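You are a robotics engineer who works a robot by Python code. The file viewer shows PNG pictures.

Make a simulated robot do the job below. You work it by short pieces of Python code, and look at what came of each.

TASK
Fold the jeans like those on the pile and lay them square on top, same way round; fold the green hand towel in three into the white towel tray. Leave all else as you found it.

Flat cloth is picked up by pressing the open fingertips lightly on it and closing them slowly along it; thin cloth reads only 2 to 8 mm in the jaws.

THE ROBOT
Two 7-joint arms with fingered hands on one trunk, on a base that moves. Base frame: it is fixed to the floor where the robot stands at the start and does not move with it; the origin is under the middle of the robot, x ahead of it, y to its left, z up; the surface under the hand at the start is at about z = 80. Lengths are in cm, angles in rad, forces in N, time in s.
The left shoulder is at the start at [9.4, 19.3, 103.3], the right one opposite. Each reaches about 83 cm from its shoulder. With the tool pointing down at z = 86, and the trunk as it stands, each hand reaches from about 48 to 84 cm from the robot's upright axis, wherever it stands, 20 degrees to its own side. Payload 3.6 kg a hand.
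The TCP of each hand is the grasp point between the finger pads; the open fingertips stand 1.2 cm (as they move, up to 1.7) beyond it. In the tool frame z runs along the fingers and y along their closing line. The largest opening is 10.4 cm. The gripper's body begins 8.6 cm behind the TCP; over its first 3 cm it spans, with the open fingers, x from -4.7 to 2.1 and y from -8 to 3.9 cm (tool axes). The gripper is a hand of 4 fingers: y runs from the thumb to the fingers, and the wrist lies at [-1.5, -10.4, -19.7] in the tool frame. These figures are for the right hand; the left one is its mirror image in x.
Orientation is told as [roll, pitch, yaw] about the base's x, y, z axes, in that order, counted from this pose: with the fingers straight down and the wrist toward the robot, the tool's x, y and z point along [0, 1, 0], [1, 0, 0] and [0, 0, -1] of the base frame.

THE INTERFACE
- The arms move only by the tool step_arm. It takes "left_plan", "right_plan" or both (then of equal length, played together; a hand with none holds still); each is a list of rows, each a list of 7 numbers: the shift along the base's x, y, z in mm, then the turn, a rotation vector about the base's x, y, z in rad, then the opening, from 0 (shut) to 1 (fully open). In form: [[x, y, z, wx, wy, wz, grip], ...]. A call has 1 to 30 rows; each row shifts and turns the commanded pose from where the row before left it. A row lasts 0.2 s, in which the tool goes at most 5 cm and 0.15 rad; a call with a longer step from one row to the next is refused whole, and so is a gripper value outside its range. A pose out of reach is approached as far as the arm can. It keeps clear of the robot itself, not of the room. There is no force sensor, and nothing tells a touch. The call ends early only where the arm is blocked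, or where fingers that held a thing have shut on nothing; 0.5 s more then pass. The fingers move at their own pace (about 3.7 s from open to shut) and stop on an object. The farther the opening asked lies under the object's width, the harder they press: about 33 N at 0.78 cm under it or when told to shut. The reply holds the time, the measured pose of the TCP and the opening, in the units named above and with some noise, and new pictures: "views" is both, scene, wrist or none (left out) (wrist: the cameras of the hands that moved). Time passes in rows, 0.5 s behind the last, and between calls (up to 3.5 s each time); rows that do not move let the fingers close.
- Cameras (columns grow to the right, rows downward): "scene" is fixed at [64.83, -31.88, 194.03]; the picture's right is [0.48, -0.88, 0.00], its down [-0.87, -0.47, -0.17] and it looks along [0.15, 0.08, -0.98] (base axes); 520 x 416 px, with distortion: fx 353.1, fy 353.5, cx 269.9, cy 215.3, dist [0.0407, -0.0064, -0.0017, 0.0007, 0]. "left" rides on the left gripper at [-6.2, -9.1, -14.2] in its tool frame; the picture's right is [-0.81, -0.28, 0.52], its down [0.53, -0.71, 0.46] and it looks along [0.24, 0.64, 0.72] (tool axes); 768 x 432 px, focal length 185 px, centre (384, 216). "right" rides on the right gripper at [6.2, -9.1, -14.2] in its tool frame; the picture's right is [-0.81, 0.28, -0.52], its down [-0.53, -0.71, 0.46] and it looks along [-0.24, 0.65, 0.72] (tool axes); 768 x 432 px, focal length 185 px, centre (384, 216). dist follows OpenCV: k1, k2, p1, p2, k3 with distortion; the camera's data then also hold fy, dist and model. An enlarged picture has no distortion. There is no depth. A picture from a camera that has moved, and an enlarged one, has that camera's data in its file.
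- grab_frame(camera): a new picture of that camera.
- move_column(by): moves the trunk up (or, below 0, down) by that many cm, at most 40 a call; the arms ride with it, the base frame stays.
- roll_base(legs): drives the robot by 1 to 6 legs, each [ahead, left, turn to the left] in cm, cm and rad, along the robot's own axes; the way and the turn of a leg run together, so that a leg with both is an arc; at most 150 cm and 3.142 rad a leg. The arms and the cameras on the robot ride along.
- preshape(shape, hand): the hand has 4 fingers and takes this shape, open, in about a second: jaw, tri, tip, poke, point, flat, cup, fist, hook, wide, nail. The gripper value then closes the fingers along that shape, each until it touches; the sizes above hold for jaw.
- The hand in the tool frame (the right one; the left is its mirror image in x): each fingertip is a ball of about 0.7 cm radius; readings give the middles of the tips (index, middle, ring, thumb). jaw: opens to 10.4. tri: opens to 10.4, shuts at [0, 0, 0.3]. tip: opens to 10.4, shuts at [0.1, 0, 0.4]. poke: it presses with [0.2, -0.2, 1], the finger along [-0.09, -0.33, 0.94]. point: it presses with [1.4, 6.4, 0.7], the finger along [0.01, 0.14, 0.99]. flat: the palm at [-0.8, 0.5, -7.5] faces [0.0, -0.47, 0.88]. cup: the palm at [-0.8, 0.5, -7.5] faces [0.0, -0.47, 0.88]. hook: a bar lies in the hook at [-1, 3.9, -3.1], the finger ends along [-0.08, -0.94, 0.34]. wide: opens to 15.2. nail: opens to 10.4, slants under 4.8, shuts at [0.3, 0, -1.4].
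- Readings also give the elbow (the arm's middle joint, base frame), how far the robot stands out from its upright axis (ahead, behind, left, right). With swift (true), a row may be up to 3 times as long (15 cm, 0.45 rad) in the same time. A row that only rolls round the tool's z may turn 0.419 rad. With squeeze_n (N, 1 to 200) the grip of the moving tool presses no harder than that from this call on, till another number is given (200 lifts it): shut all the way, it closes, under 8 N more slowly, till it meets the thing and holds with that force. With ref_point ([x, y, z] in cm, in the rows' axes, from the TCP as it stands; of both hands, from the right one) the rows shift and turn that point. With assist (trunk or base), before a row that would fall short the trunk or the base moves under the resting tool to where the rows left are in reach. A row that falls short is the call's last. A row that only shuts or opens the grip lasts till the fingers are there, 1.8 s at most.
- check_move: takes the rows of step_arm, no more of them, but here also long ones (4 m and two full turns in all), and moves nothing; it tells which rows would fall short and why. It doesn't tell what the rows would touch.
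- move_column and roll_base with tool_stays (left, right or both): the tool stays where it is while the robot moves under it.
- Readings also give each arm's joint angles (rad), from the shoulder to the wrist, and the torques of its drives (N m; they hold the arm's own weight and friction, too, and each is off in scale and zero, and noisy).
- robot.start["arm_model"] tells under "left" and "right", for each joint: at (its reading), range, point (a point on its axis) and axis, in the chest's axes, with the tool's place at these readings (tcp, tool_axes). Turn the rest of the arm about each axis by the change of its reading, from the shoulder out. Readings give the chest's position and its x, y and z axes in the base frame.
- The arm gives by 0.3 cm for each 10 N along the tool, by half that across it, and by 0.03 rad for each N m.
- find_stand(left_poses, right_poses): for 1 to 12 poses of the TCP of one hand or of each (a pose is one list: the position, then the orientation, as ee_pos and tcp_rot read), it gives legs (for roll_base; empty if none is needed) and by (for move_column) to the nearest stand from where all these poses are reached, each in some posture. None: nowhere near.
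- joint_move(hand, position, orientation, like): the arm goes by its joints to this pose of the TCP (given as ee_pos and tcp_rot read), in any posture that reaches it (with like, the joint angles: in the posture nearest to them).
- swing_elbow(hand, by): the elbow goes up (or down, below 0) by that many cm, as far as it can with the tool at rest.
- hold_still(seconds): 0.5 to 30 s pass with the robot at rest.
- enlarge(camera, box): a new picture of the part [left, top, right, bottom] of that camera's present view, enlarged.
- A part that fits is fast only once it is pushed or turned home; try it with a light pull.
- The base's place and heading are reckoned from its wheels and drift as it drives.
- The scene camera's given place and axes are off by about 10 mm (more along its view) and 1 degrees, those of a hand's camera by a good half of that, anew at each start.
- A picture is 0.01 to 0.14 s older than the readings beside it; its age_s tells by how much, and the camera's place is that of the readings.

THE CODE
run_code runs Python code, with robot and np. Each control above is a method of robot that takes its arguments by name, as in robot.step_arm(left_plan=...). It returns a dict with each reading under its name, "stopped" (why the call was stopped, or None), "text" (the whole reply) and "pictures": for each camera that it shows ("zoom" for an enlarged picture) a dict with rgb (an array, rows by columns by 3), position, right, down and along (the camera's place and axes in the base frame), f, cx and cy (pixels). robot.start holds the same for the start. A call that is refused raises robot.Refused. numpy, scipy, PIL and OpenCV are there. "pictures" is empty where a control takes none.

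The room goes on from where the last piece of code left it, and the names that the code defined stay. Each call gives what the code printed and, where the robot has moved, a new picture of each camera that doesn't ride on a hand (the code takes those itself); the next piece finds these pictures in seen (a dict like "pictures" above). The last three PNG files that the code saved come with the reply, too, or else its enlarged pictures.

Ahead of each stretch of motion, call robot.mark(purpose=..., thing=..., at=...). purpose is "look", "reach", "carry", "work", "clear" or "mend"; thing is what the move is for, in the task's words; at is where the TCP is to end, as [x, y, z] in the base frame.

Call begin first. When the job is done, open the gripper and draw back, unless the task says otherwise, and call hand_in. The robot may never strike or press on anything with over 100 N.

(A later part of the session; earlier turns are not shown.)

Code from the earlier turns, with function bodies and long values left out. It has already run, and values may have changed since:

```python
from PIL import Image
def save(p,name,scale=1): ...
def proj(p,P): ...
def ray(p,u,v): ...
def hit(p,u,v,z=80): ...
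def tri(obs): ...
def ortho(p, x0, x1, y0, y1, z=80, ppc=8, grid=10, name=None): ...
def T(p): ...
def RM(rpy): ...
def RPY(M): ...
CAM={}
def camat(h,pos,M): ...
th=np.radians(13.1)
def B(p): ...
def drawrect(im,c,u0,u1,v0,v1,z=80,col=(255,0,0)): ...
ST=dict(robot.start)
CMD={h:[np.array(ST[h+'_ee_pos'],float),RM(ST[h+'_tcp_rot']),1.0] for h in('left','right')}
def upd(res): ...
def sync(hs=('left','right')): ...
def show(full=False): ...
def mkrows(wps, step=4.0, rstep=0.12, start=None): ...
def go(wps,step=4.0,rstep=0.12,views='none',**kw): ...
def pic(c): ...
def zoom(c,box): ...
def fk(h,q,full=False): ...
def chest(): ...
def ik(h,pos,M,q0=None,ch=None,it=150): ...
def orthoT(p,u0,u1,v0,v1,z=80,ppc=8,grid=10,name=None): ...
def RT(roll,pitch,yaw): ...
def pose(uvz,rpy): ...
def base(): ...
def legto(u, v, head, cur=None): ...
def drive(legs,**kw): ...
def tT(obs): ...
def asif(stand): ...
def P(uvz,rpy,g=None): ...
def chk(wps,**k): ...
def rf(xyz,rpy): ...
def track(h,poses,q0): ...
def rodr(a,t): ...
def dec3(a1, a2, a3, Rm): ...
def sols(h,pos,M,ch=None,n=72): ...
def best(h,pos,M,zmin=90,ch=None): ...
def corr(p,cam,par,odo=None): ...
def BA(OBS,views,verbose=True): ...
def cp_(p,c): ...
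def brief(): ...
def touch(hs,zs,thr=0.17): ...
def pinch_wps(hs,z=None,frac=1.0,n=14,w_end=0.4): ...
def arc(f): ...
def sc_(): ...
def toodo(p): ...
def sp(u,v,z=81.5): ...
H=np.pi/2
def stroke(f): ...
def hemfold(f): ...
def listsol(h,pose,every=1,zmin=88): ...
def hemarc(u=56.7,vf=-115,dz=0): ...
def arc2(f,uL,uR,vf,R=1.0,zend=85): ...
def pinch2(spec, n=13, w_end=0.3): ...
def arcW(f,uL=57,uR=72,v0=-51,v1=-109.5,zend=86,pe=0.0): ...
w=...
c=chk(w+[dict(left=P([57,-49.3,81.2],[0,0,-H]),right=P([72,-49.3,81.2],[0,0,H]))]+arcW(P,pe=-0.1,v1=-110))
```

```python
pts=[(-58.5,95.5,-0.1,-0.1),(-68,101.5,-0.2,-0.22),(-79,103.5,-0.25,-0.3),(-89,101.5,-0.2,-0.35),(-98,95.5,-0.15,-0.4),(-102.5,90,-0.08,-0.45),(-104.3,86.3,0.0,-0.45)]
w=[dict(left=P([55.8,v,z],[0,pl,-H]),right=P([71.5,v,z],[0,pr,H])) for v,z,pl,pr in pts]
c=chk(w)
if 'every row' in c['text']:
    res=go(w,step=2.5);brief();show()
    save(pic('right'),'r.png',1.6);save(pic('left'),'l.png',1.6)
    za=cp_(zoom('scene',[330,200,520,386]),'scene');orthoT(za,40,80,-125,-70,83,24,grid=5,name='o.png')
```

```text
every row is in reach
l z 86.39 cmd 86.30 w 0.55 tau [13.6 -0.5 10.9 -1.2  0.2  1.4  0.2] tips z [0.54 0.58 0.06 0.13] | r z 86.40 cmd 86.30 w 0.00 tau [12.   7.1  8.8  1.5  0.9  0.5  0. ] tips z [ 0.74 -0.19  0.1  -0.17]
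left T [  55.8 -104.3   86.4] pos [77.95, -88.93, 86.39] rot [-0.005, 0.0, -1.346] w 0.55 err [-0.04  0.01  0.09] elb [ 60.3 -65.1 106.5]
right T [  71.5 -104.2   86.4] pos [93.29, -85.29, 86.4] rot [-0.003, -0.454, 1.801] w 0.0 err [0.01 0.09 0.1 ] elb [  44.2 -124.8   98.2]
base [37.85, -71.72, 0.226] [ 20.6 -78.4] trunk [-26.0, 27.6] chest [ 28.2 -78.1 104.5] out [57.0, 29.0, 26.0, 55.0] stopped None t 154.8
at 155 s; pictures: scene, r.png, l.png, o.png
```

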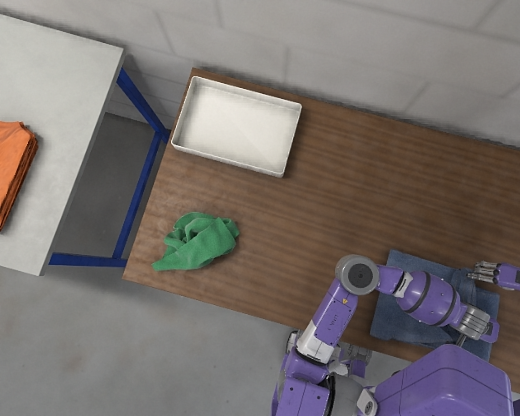

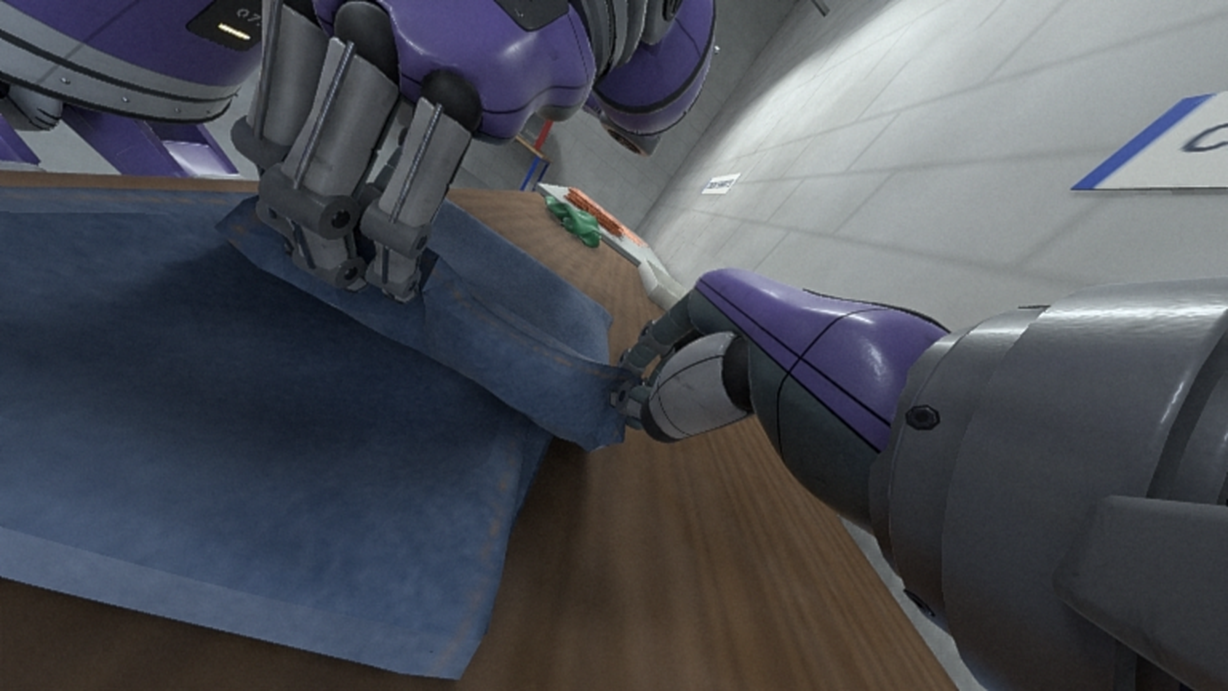

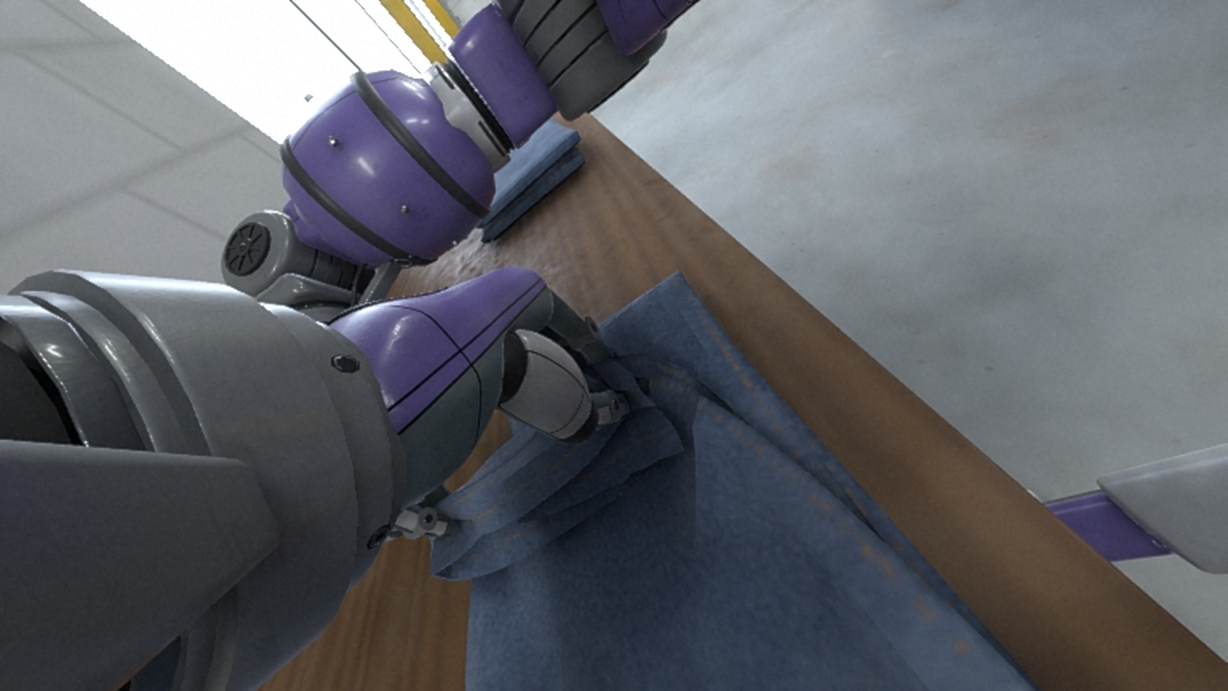

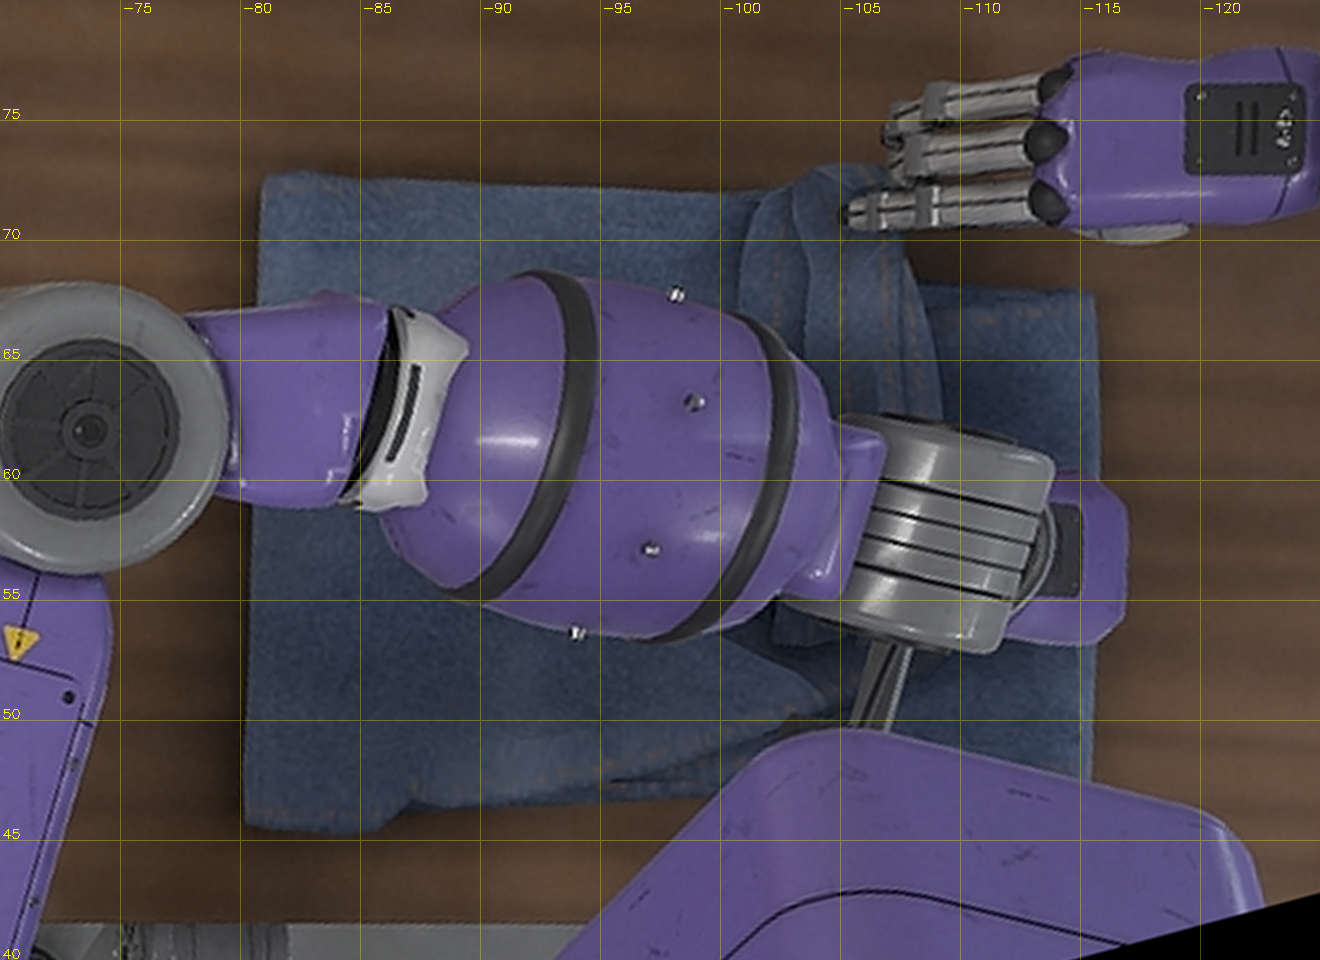

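```python
robot.mark(purpose='clear',thing='jeans, waistband',at=B([69,-116,94]).tolist())
w=[dict(left=P([56,-104.6,86],[0,0,-H],0.38),right=P([71.5,-104.8,86],[0,-0.45,H],0.38),n=7),
   dict(left=P([56,-106,89.5],[0,0,-H],0.5),right=P([71.5,-108.5,88.5],[0,-0.45,H],0.55),n=3),
   dict(left=P([57,-80,97],[0,-0.15,-H],0.7),right=P([69,-113,95],[0,-0.1,H],1.0))]
c=chk(w)
if 'every row' in c['text']:
    res=go(w,step=3.5);show(True)
    save(pic('right'),'r.png',1.6);save(pic('left'),'l.png',1.6)
    za=cp_(zoom('scene',[330,200,520,386]),'scene');orthoT(za,40,80,-125,-70,83,24,grid=5,name='o.png')
```

```text
every row is in reach
left T [ 57.  -80.1  97.1] pos [73.65, -65.11, 97.11] rot [0.0, -0.152, -1.339] w 7.06 err [ 0.   -0.11  0.11] elb [ 54.2 -39.4 106.6]
   q [2.304, 0.757, -1.244, 2.22, 1.922, -1.04, -0.059] tau [12.9, -1.26, 7.58, -3.9, 0.23, 0.94, 0.12]
right T [  69.1 -113.    95.2] pos [92.87, -94.42, 95.17] rot [-0.002, -0.096, 1.798] w 9.78 err [0.05 0.   0.17] elb [  43.6 -125.5  103.2]
   q [2.101, 1.203, -1.066, 1.354, 2.194, -1.777, -1.218] tau [10.85, 1.9, 7.46, 0.95, 0.79, 0.17, -0.04]
base [37.85, -71.72, 0.226] [ 20.6 -78.4] trunk [-26.0, 27.6] chest [ 28.2 -78.1 104.4] out [55.0, 29.0, 46.0, 57.0] stopped None t 161.3
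at 163 s; pictures: scene, r.png, l.png, o.png
```

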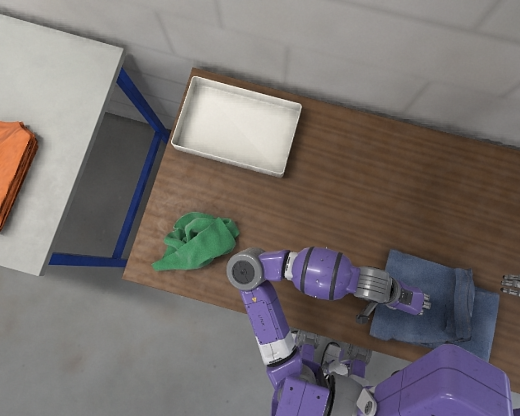

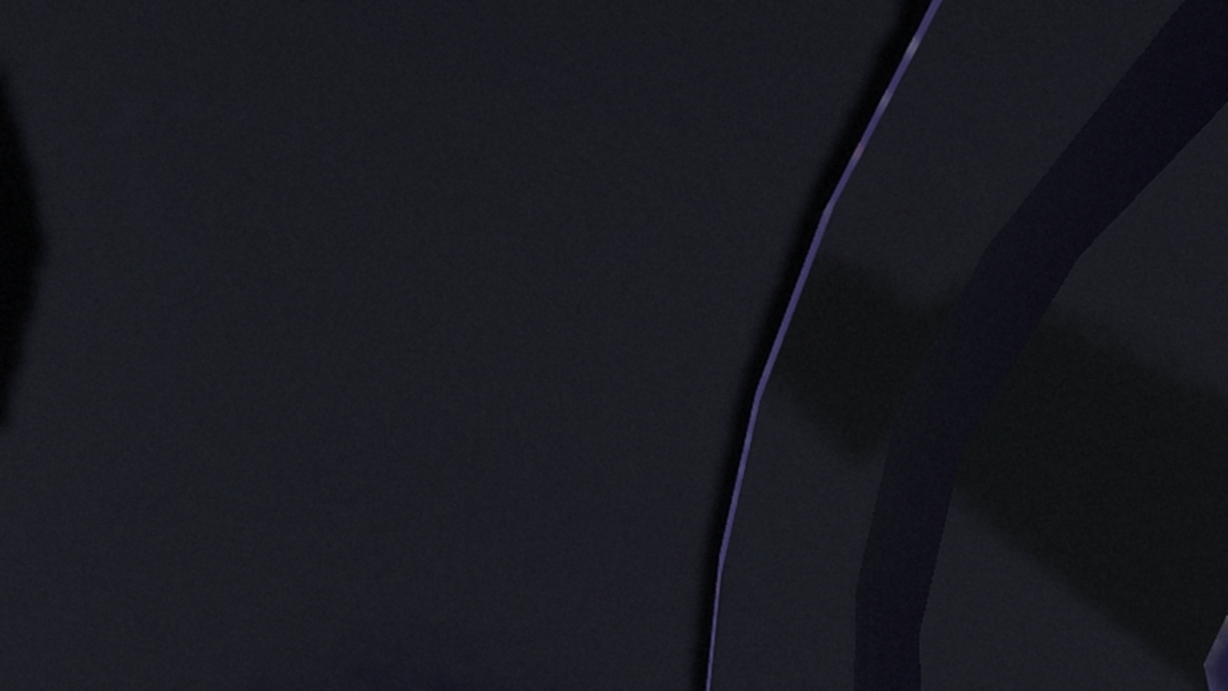

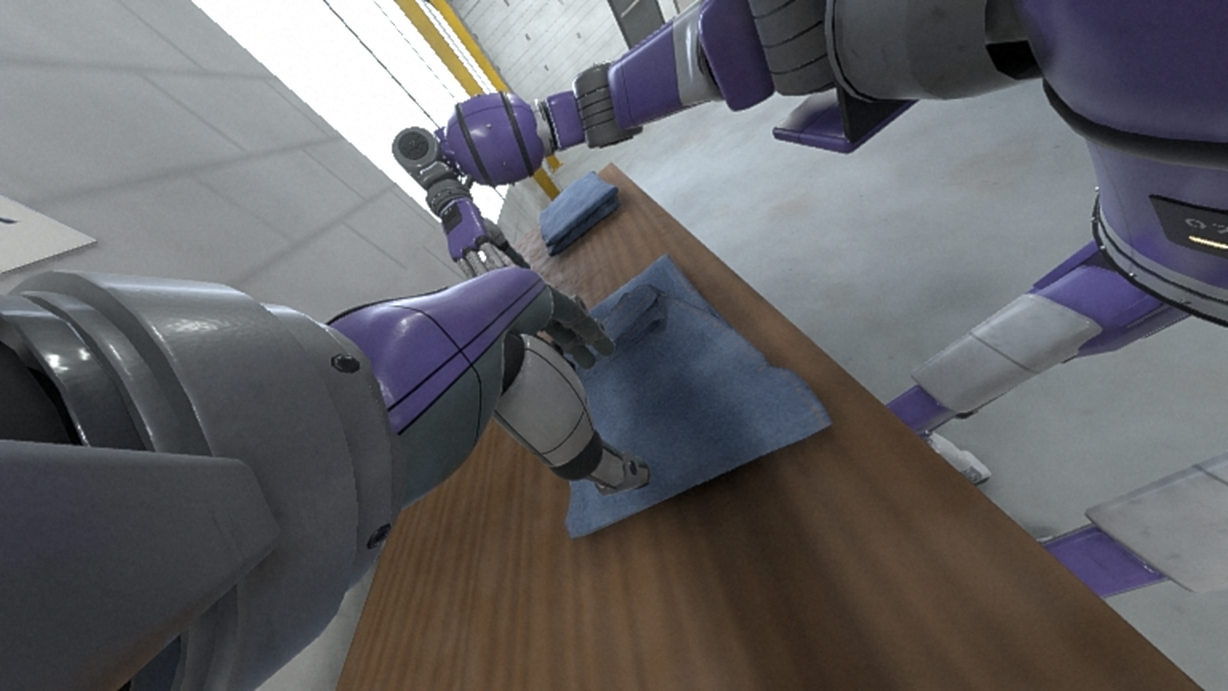

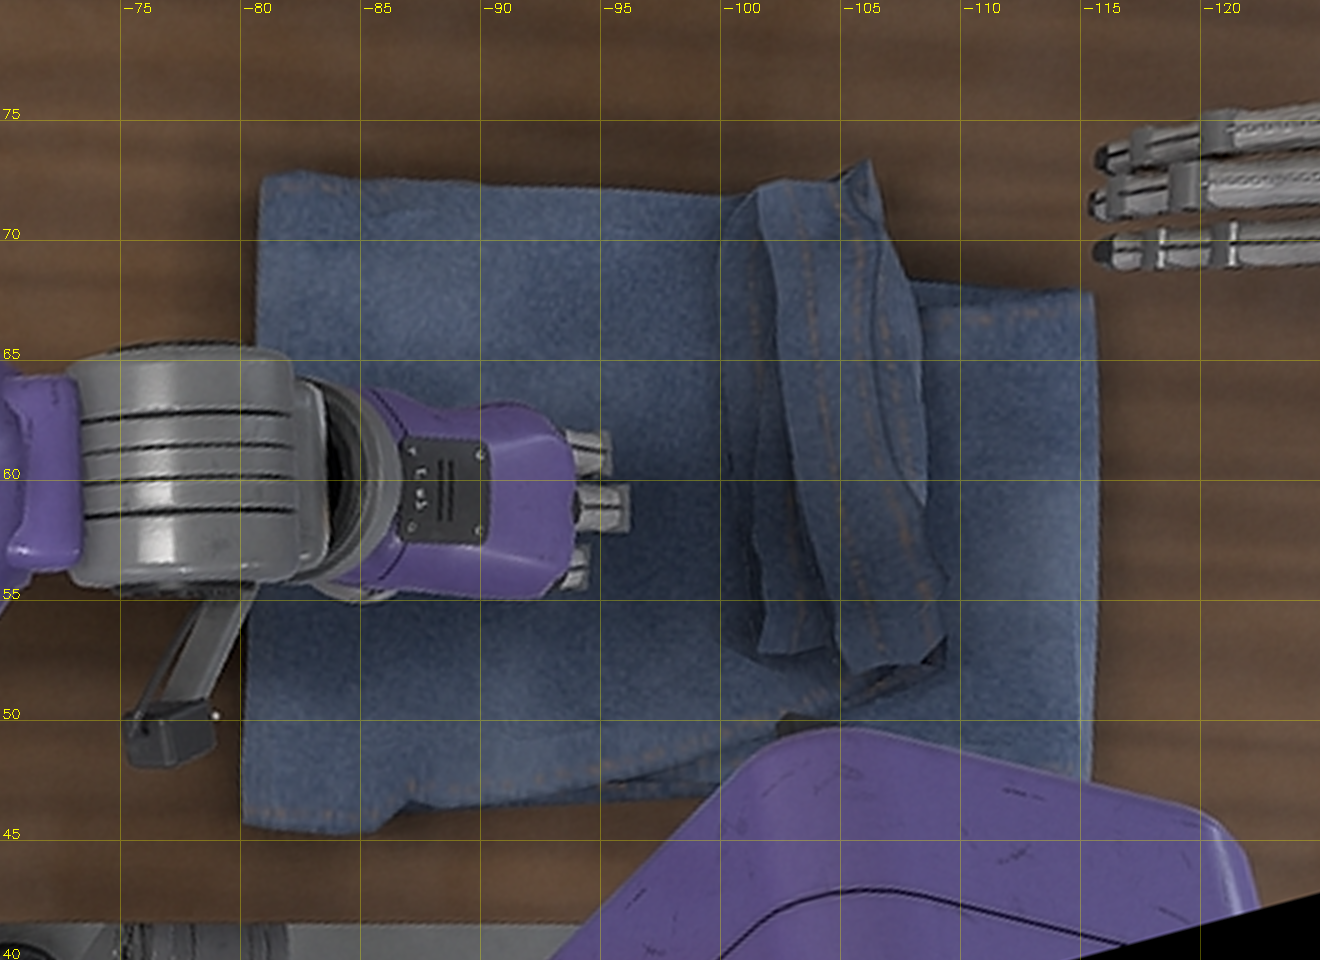

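```python
ll=cp_(pic('left'),'left');OFF=np.array([0,2.1,0]);zs=toodo(za)
for nm,(u,v),(a_,b_) in [('LN',(45.6,-80.2),(831,423)),('LF',(72.6,-81),(572,537)),('band near',(52.8,-101.6),(665,321))]:
    print(nm,tT([(zs,*sp(u,v,83)),(ll,a_/1.6,b_/1.6)]))
w=[dict(left=P([59,-64,93],[0,-0.55,-H],0.7),right=P([62.5,-102,91],[0,0.15,H],1.0)),dict(right=P([61,-100.5,85.1],[0,0.25,H],1.0),step=2)]
w2=[dict(right=P([61,-112,85.1],[0,0.25,H])),dict(right=P([61,-121.5,84.8],[0,0.25,H])),dict(right=P([60,-126,92],[0,-0.1,H]),step=3)]
c=chk(w+w2)
if 'every row' in c['text']:
    robot.mark(purpose='work',thing='jeans, waistband smoothed over',at=B([61,-121.5,84.8]).tolist())
    res=go(w,step=3.5);brief()
    save(zoom('right',[240,130,540,400]),'r.png',1.6);save(zoom('left',[300,120,500,300]),'l.png',1.6)
```

```text
LN (array([ 45.9, -77.8,  84.8]), [0.26, 0.26])
LF (array([ 72.8, -79.5,  81.7]), [0.17, 0.17])
band near (array([ 53. , -99.3,  83.3]), [0.23, 0.23])
every row is in reach
l z 93.14 cmd 93.00 w 7.06 tau [ 7.6  2.2  7.8 -1.3  0.8  0.6  0.1] tips z [0.42 0.44 0.09 0.27] | r z 85.24 cmd 85.10 w 9.78 tau [ 8.8  2.8  8.2 -0.2  0.5  0.3 -0. ] tips z [ 0.28  0.39 -0.06  0.21]
at 168 s; pictures: scene, r.png, l.png
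```

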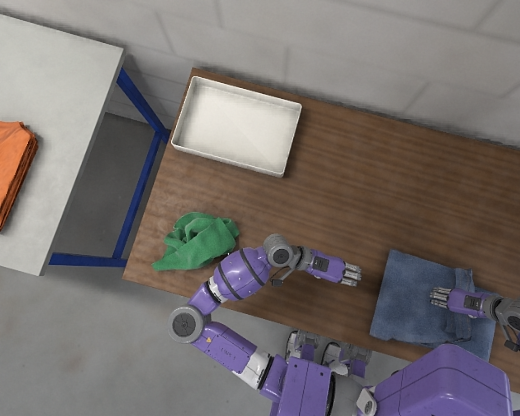

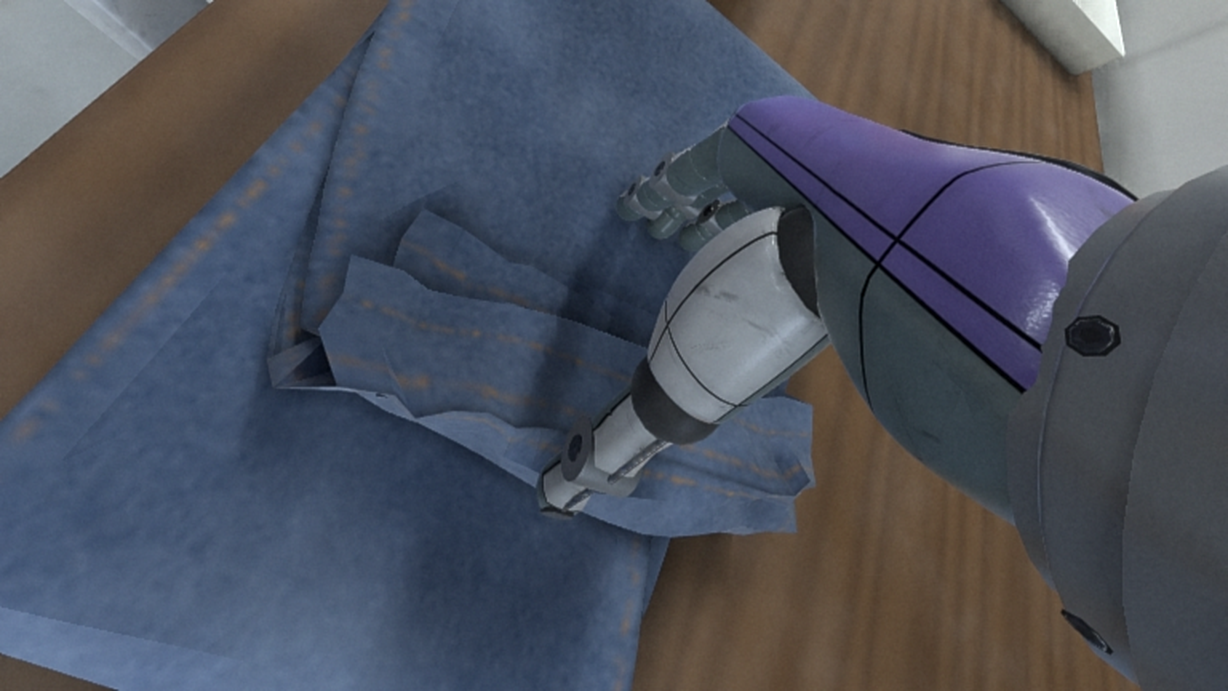

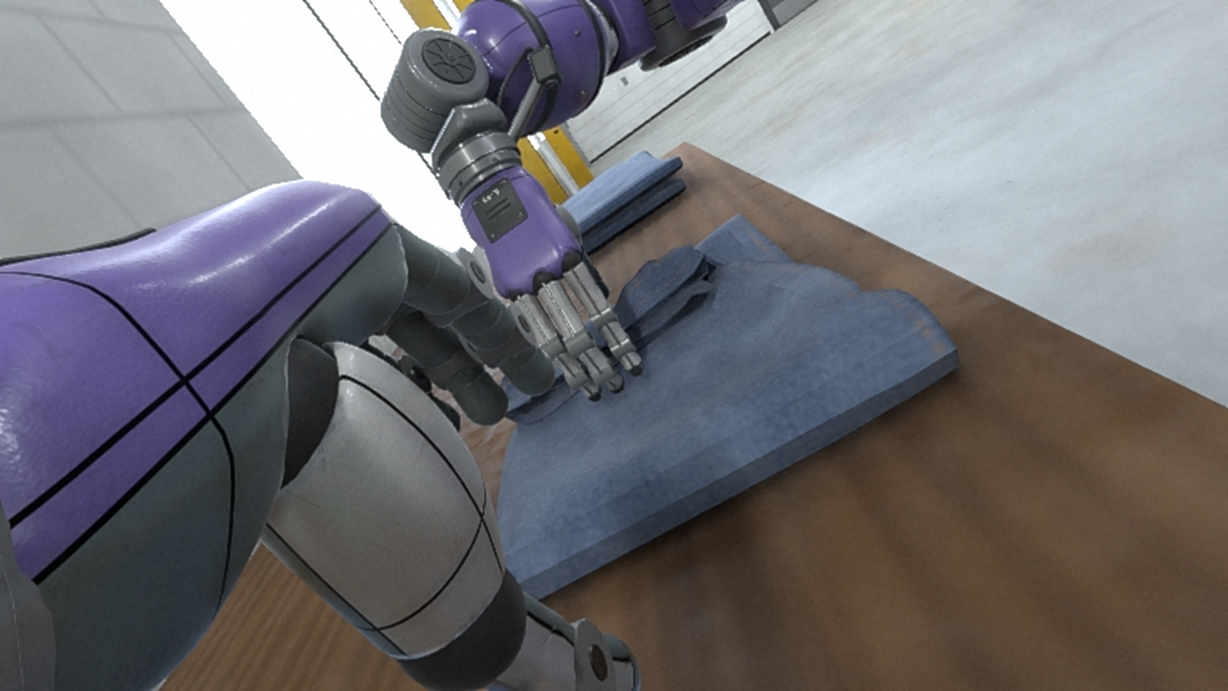

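```python
w2=[dict(right=P([61,-102,84.6],[0,0.25,H]),n=2),dict(right=P([61,-106,84.7],[0,0.25,H])),dict(right=P([61,-113,84.9],[0,0.25,H])),dict(right=P([61,-121,84.7],[0,0.25,H])),dict(right=P([60,-126,92],[0,-0.15,H],0.8),step=3)]
res=go(w2,step=1.4);brief()
save(pic('right'),'r.png',1.6);save(zoom('left',[330,120,500,290]),'l.png',1.6)
za=cp_(zoom('scene',[330,200,520,386]),'scene');orthoT(za,40,80,-125,-70,82.5,24,grid=5,name='o.png')
```

```text
l z 93.13 cmd 93.00 w 7.06 tau [ 8.3  2.1  8.4 -1.3  0.9  0.5  0.2] tips z [0.42 0.44 0.09 0.27] | r z 92.06 cmd 92.00 w 8.46 tau [7.1 4.7 7.6 1.2 0.7 0.  0.1] tips z [ 0.46  0.36 -0.08  0.39]
at 175 s; pictures: scene, r.png, l.png, o.png
```

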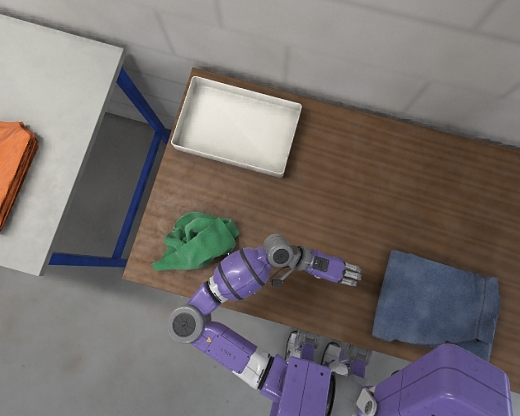

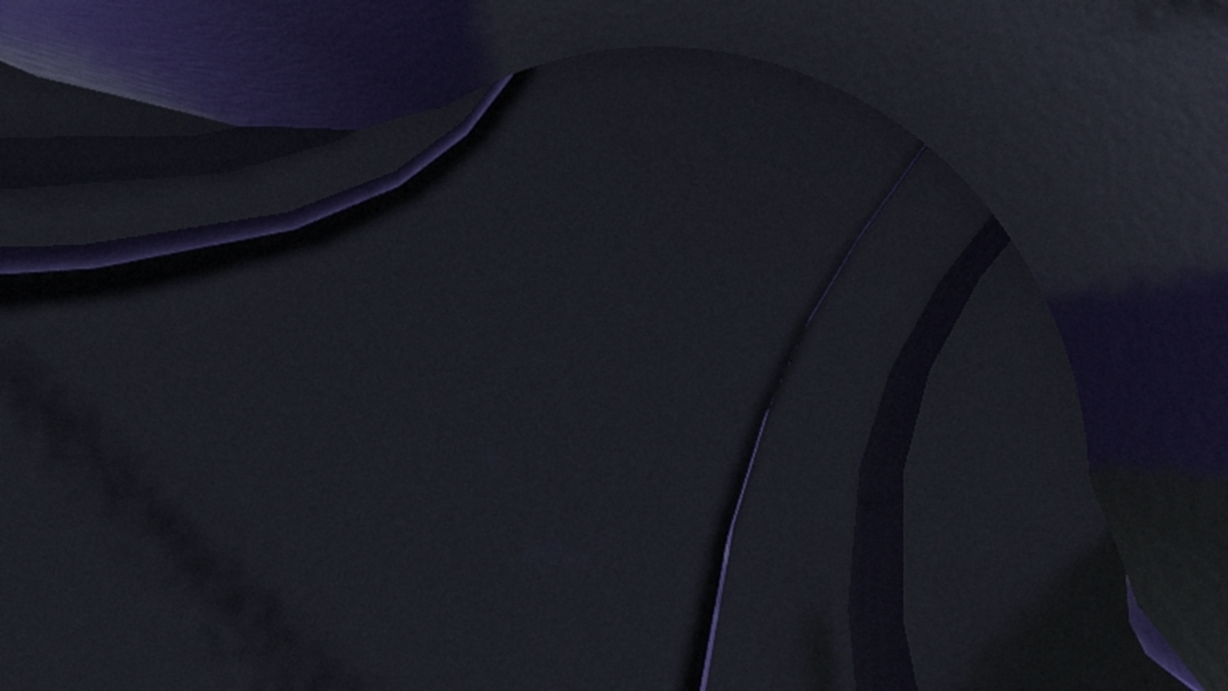

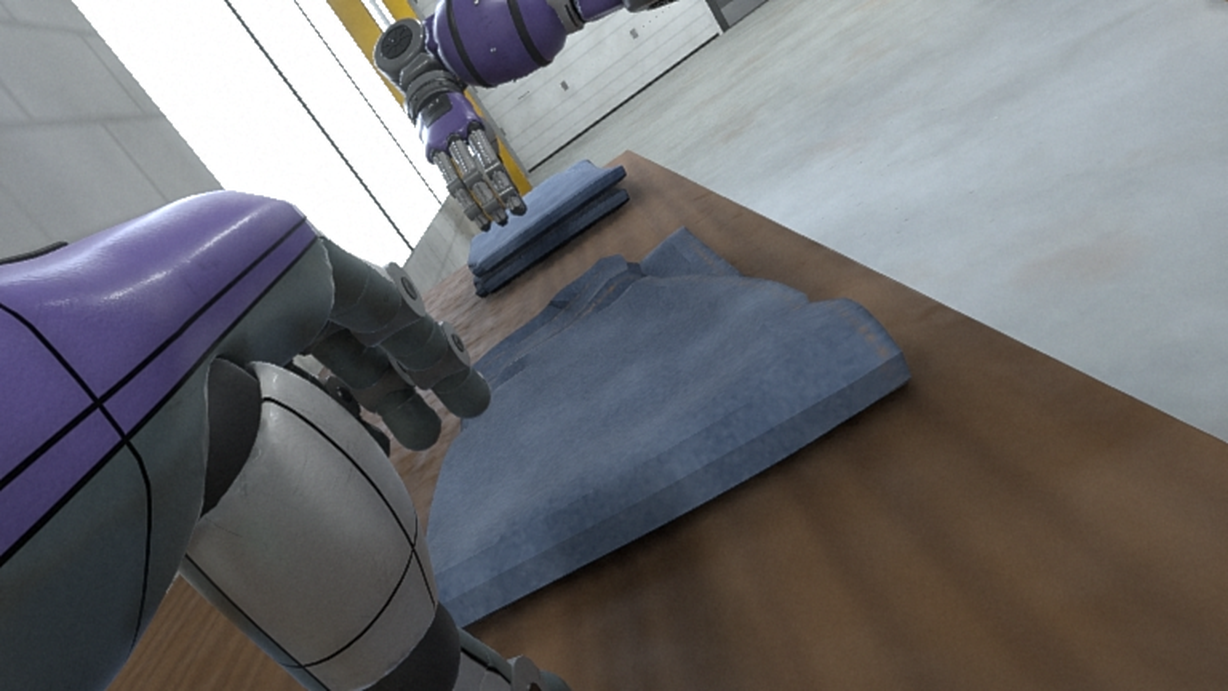

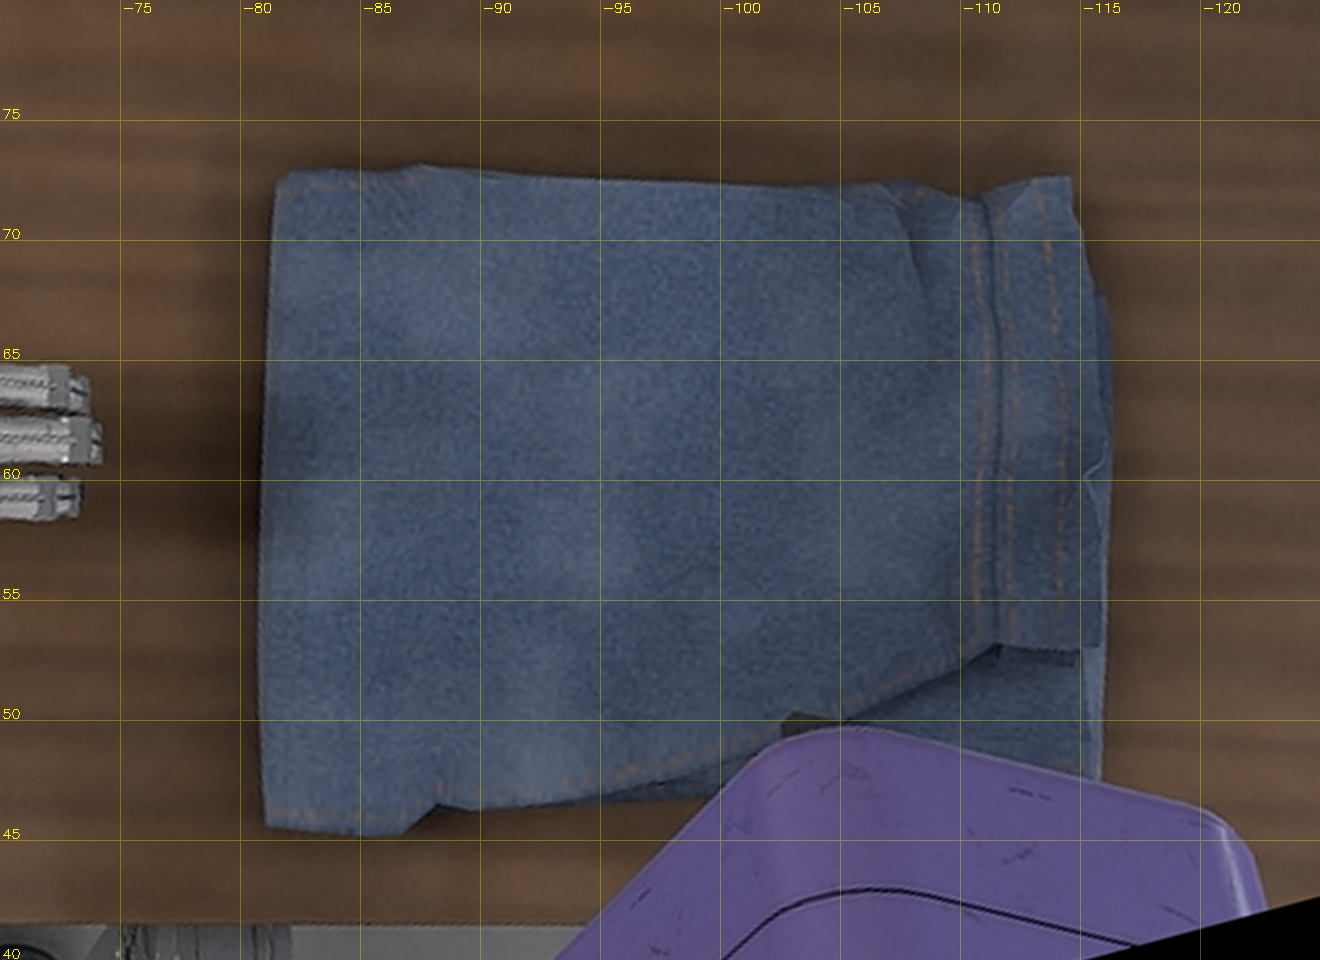

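```python
def camclear(h,pos,M,elb):
    c=pos+M@CAM[h]['position'];wr=pos+M@np.array([1.5 if h=='left' else -1.5,-10.4,-19.7]);d=(elb-wr)/np.linalg.norm(elb-wr);t=max(0,(c-wr)@d)
    return np.linalg.norm(c-wr-t*d)
for u0 in (14,20,24):
    f=asif((u0,-96.5));print('u0',u0)
    for pt in (-0.7,):
        p,M,_=f([59.5,-79.5,82],[0,pt,-H])
        for x in [x for x in sols('left',p,M,n=36) if x[2][2]>88 and x[1][0]>0.2 and x[0]>0.1 and x[1][5]<0]:
            print('   m%.2f'%x[0],x[1],'ez %.0f'%x[2][2],'cam %.1f'%camclear('left',p,M,x[2]))
    w=[dict(left=f([59.5,-72,90],[0,-0.7,-H]),right=f([59,-121,90],[0,-0.7,H])),dict(left=f([59.5,-74,83.7],[0,-0.7,-H]),right=f([59,-119,83.7],[0,-0.7,H])),dict(left=f([59.5,-81,81.6],[0,-0.7,-H]),right=f([59,-112,81.6],[0,-0.7,H])),dict(left=f([59.5,-82,92],[0,-0.7,-H]),right=f([59,-111,92],[0,-0.7,H])),dict(left=f([59.5,-74,88],[0,-0.7,-H]),right=f([59,-119,88],[0,-0.7,H]))]
    chk(w)
print(ST['left_joint angles'],ST['right_joint angles'])
```

```text
u0 14
   m0.41 [ 1.15  1.07 -0.58  1.71  2.45 -1.2  -1.43] ez 90 cam 7.4
   m0.26 [ 1.35  1.16 -0.88  1.71  2.61 -1.13 -1.55] ez 93 cam 8.0
every row is in reach
u0 20
   m0.43 [ 0.78  1.14 -0.27  1.94  2.43 -1.16 -1.4 ] ez 90 cam 7.7
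   m0.28 [ 0.92  1.27 -0.51  1.94  2.58 -1.07 -1.54] ez 94 cam 8.2
   m0.11 [ 1.3   1.37 -0.98  1.94  2.75 -1.   -1.69] ez 97 cam 8.7
right hand would fall short: row 1 (row 1: joint 5 at its end (1 is at the shoulder); short by 2.0 cm and 0.052 rad; another posture of the arm reaches the last pose; with assist the robot looks for a place from which the rows are in reach)
u0 24
   m0.44 [ 0.48  1.15 -0.01  2.07  2.42 -1.14 -1.4 ] ez 90 cam 7.8
   m0.30 [ 0.51  1.29 -0.14  2.07  2.56 -1.05 -1.54] ez 94 cam 8.3
   m0.14 [ 0.7   1.43 -0.42  2.07  2.73 -0.97 -1.7 ] ez 98 cam 8.8
right hand would fall short: row 3, 4 (row 3: joint 3, 5 at its end (1 is at the shoulder); short by 4.5 cm and 0.0 rad; another posture of the arm reaches the last pose; with assist the robot looks for a place from which the rows are in reach)
[1.763, 1.419, -1.045, 2.15, 2.583, -0.969, -1.145] [1.957, 1.477, -1.045, 1.192, 2.278, -1.955, -1.604]
at 175 s; pictures: scene
```

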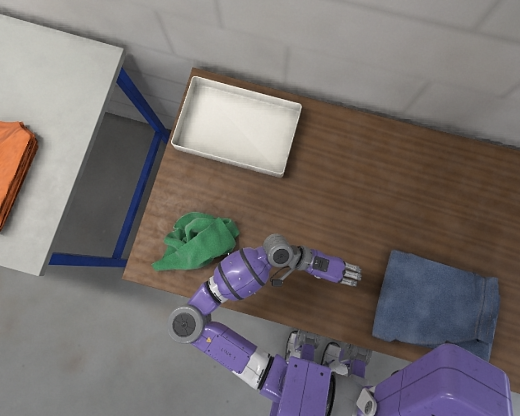

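```python
robot.mark(purpose='reach',thing='folded jeans',at=B([59,-112,81.6]).tolist())
res=upd(robot.roll_base(legs=[legto(13.5,-96.5,th)],tool_stays='both'));sync();print(res['text'][-80:]);show(True)
w=[dict(left=P([59.5,-73,86],[0,-0.7,-H],0.72),right=P([59,-120,86],[0,-0.7,H],0.72))]
c=chk(w+[dict(left=P([59.5,-74,83.7],[0,-0.7,-H]),right=P([59,-119,83.7],[0,-0.7,H])),dict(left=P([59.5,-81,81.6],[0,-0.7,-H]),right=P([59,-112,81.6],[0,-0.7,H])),dict(left=P([59.5,-82,92],[0,-0.7,-H]),right=P([59,-111,92],[0,-0.7,H]))])
if 'every row' in c['text']:
    res=go(w,step=2.5);show(True);print(ST['left_fingertips'],ST['right_fingertips'])
    save(pic('right'),'r.png',1.6);save(pic('left'),'l.png',1.6)
    za=cp_(zoom('scene',[300,200,520,386]),'scene');orthoT(za,35,80,-125,-55,81.5,19,grid=5,name='o.png')
```

```text
[0.7849, 0.1864, -0.5909], [-0.2312, 0.9729, -0.0001], [0.5749, 0.1367, 0.8067]]
left T [ 58.9 -63.8  93.2] pos [71.82, -48.75, 93.18] rot [0.0, -0.552, -1.344] w 7.06 err [0. 0. 0.] elb [ 31.8 -46.8 100.6]
   q [1.747, 1.333, -0.953, 1.401, 2.635, -1.609, -1.422] tau [10.24, 3.31, 8.82, 0.11, 1.02, 0.18, 0.13]
right T [  60.  -125.7   92. ] pos [86.91, -108.82, 92.04] rot [0.002, -0.15, 1.803] w 8.41 err [0. 0. 0.] elb [  34.1 -144.4  102.6]
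   q [2.037, 1.292, -1.15, 1.6, 2.286, -1.552, -1.178] tau [9.74, 2.1, 8.32, 0.22, 0.82, 0.21, 0.06]
base [34.67, -90.9, 0.239] [ 13.2 -96.4] trunk [-26.1, 27.6] chest [ 21.1 -95.9 104.5] out [53.0, 29.0, 59.0, 56.0] stopped None t 179.9
every row is in reach
left T [ 59.5 -73.   86. ] pos [74.47, -57.61, 85.99] rot [0.004, -0.696, -1.346] w 7.21 err [-0.03  0.   -0.01] elb [ 32.6 -47.6  97. ]
   q [1.51, 1.262, -0.976, 1.583, 2.726, -1.3, -1.583] tau [9.87, 5.07, 9.35, 0.65, 1.06, -0.02, 0.1]
right T [  59. -120.   86.] pos [84.68, -103.53, 86.02] rot [-0.002, -0.703, 1.798] w 7.3 err [ 0.02 -0.03  0.02] elb [  32.1 -144.7   98.7]
   q [1.63, 1.323, -1.155, 1.578, 2.812, -1.306, -1.658] tau [9.43, 8.15, 8.15, 1.29, 0.99, -0.07, 0.11]
base [34.67, -90.91, 0.239] [ 13.2 -96.4] trunk [-26.1, 27.6] chest [ 21.  -95.9 104.5] out [52.0, 29.0, 55.0, 56.0] stopped None t 181.4
[[-0.61, 4.37, 0.42], [1.08, 4.45, 0.38], [2.87, 4.52, 0.05], [0.03, -4.45, 0.32]] [[0.57, 4.48, 0.48], [-1.08, 4.41, 0.31], [-2.67, 4.62, -0.06], [-0.05, -4.47, 0.33]]
at 181 s; pictures: scene, r.png, l.png, o.png
```

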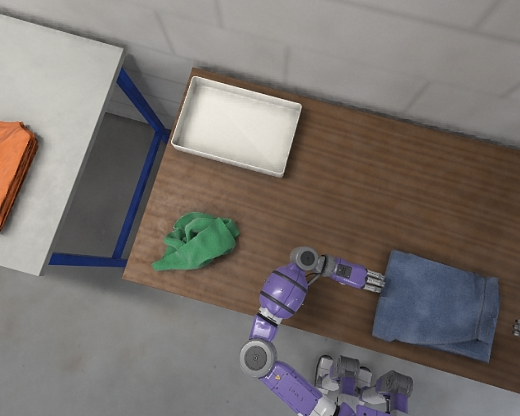

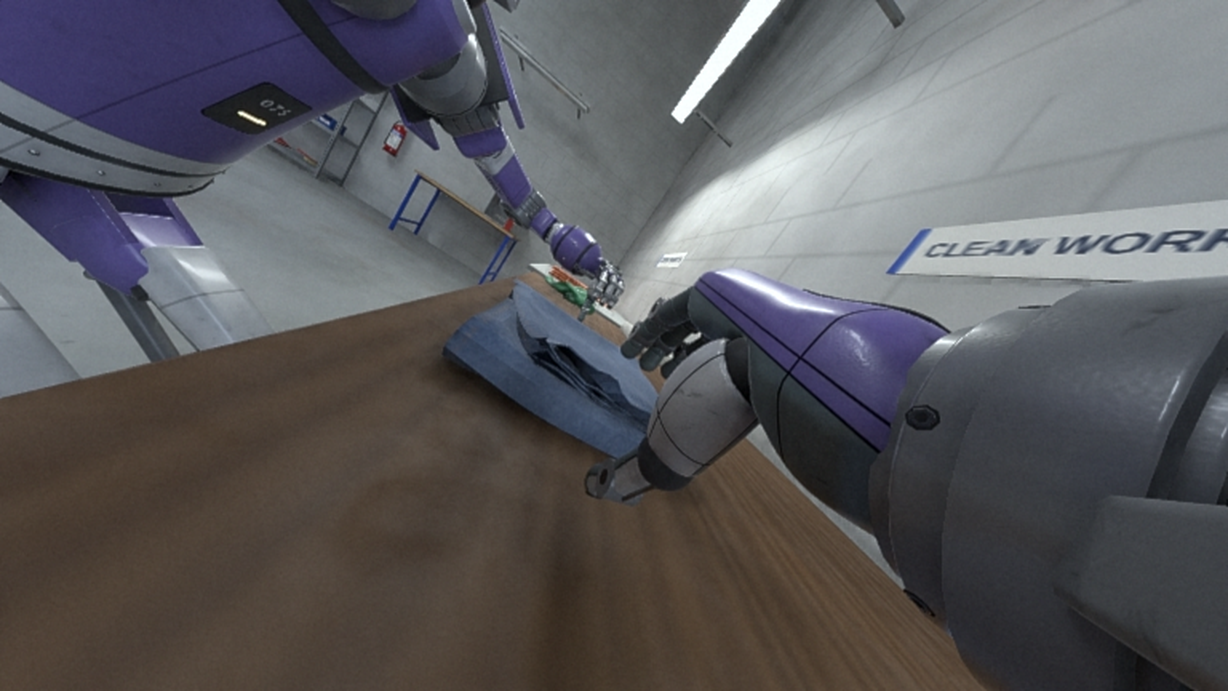

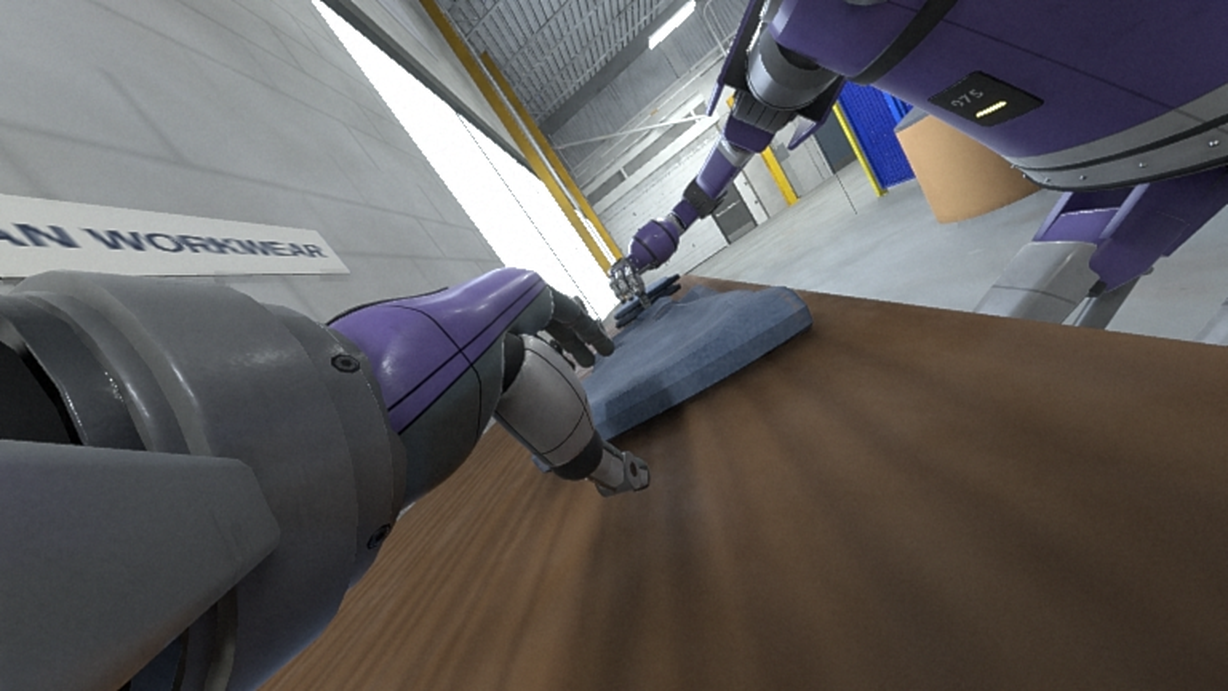

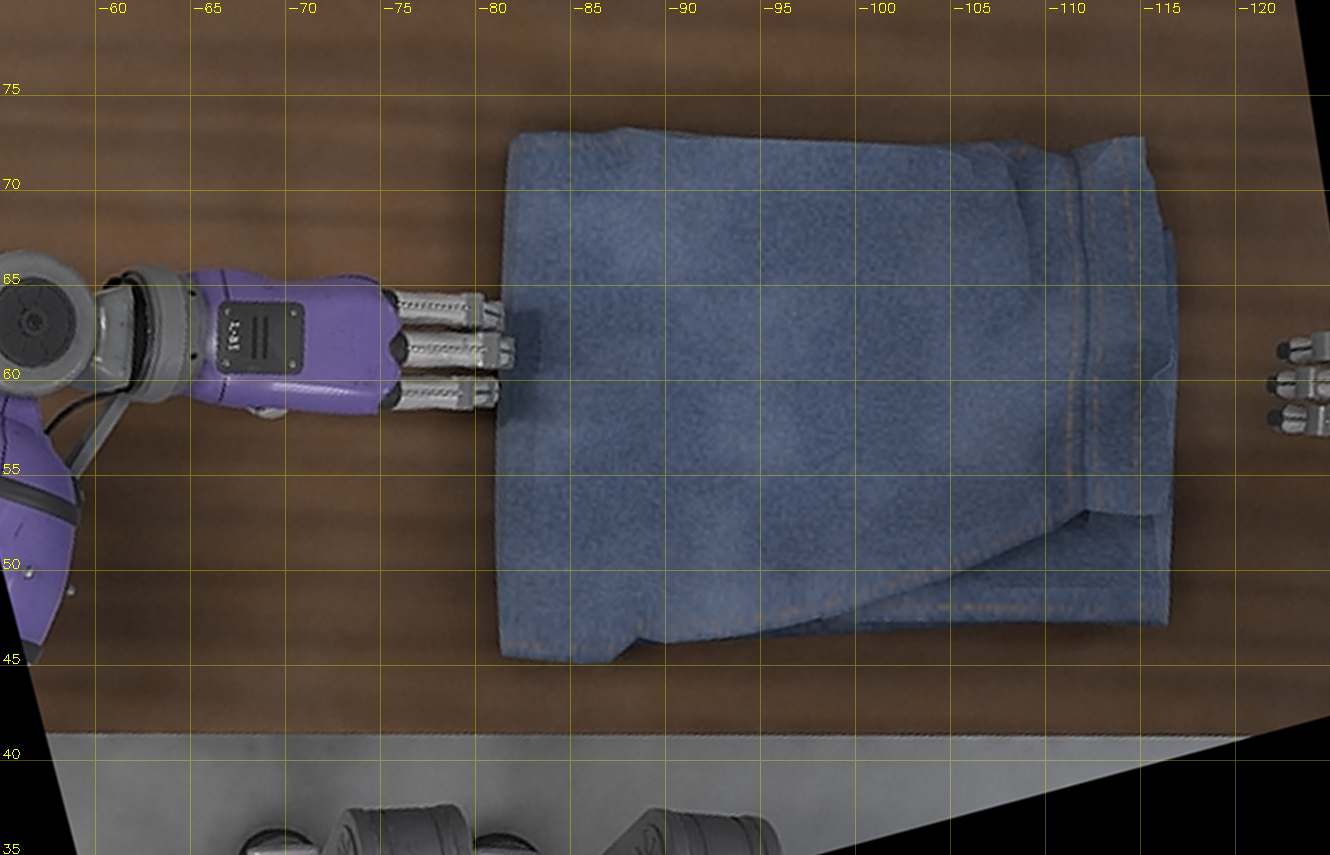

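```python
ML=RT(0,-0.7,-H);MR=RT(0,-0.7,H)
def LR(vl,vr,z,g=None,ul=59,ur=58.5,**k): return dict(left=(B([ul,vl,z]),ML,g),right=(B([ur,vr,z]),MR,g),**k)
res=go([LR(-79,-114.9,84.6),LR(-80,-113.9,83.85,n=2)],step=2);brief()
res=go([LR(-84.3,-109.6,83.85)],step=0.7);brief();show()
save(zoom('right',[260,140,480,330]),'r.png',1.6);save(zoom('left',[300,140,520,330]),'l.png',1.6)
za=cp_(zoom('scene',[300,200,520,386]),'scene');orthoT(za,35,80,-125,-55,81.5,19,grid=5,name='o.png')
```

```text
l z 83.98 cmd 83.85 w 7.15 tau [9.2 3.4 6.4 1.3 0.4 0.3 0.1] tips z [0.42 0.38 0.05 0.3 ] | r z 84.03 cmd 83.85 w 7.32 tau [ 7.3  7.5  6.8  1.4  0.4 -0.1  0. ] tips z [ 0.48  0.31 -0.06  0.25]
l z 84.14 cmd 83.85 w 7.88 tau [8.8 2.7 4.9 2.  0.  0.4 0. ] tips z [0.42 0.38 0.05 0.45] | r z 84.14 cmd 83.85 w 7.53 tau [ 7.   4.6  5.8  2.5  0.4  0.1 -0.1] tips z [ 0.48  0.31 -0.06  0.29]
left T [ 59.  -84.2  84.1] pos [76.53, -68.59, 84.14] rot [0.003, -0.684, -1.346] w 7.88 err [-0.04  0.14  0.29] elb [ 35.4 -49.4  94.8]
right T [  58.5 -109.8   84.1] pos [81.85, -93.72, 84.14] rot [-0.005, -0.688, 1.801] w 7.53 err [ 0.03 -0.23  0.29] elb [  34.3 -143.4   96.2]
base [34.66, -90.91, 0.239] [ 13.2 -96.4] trunk [-26.1, 27.6] chest [ 21.  -95.9 104.6] out [52.0, 29.0, 54.0, 55.0] stopped None t 185.0
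at 185 s; pictures: scene, r.png, l.png, o.png
```

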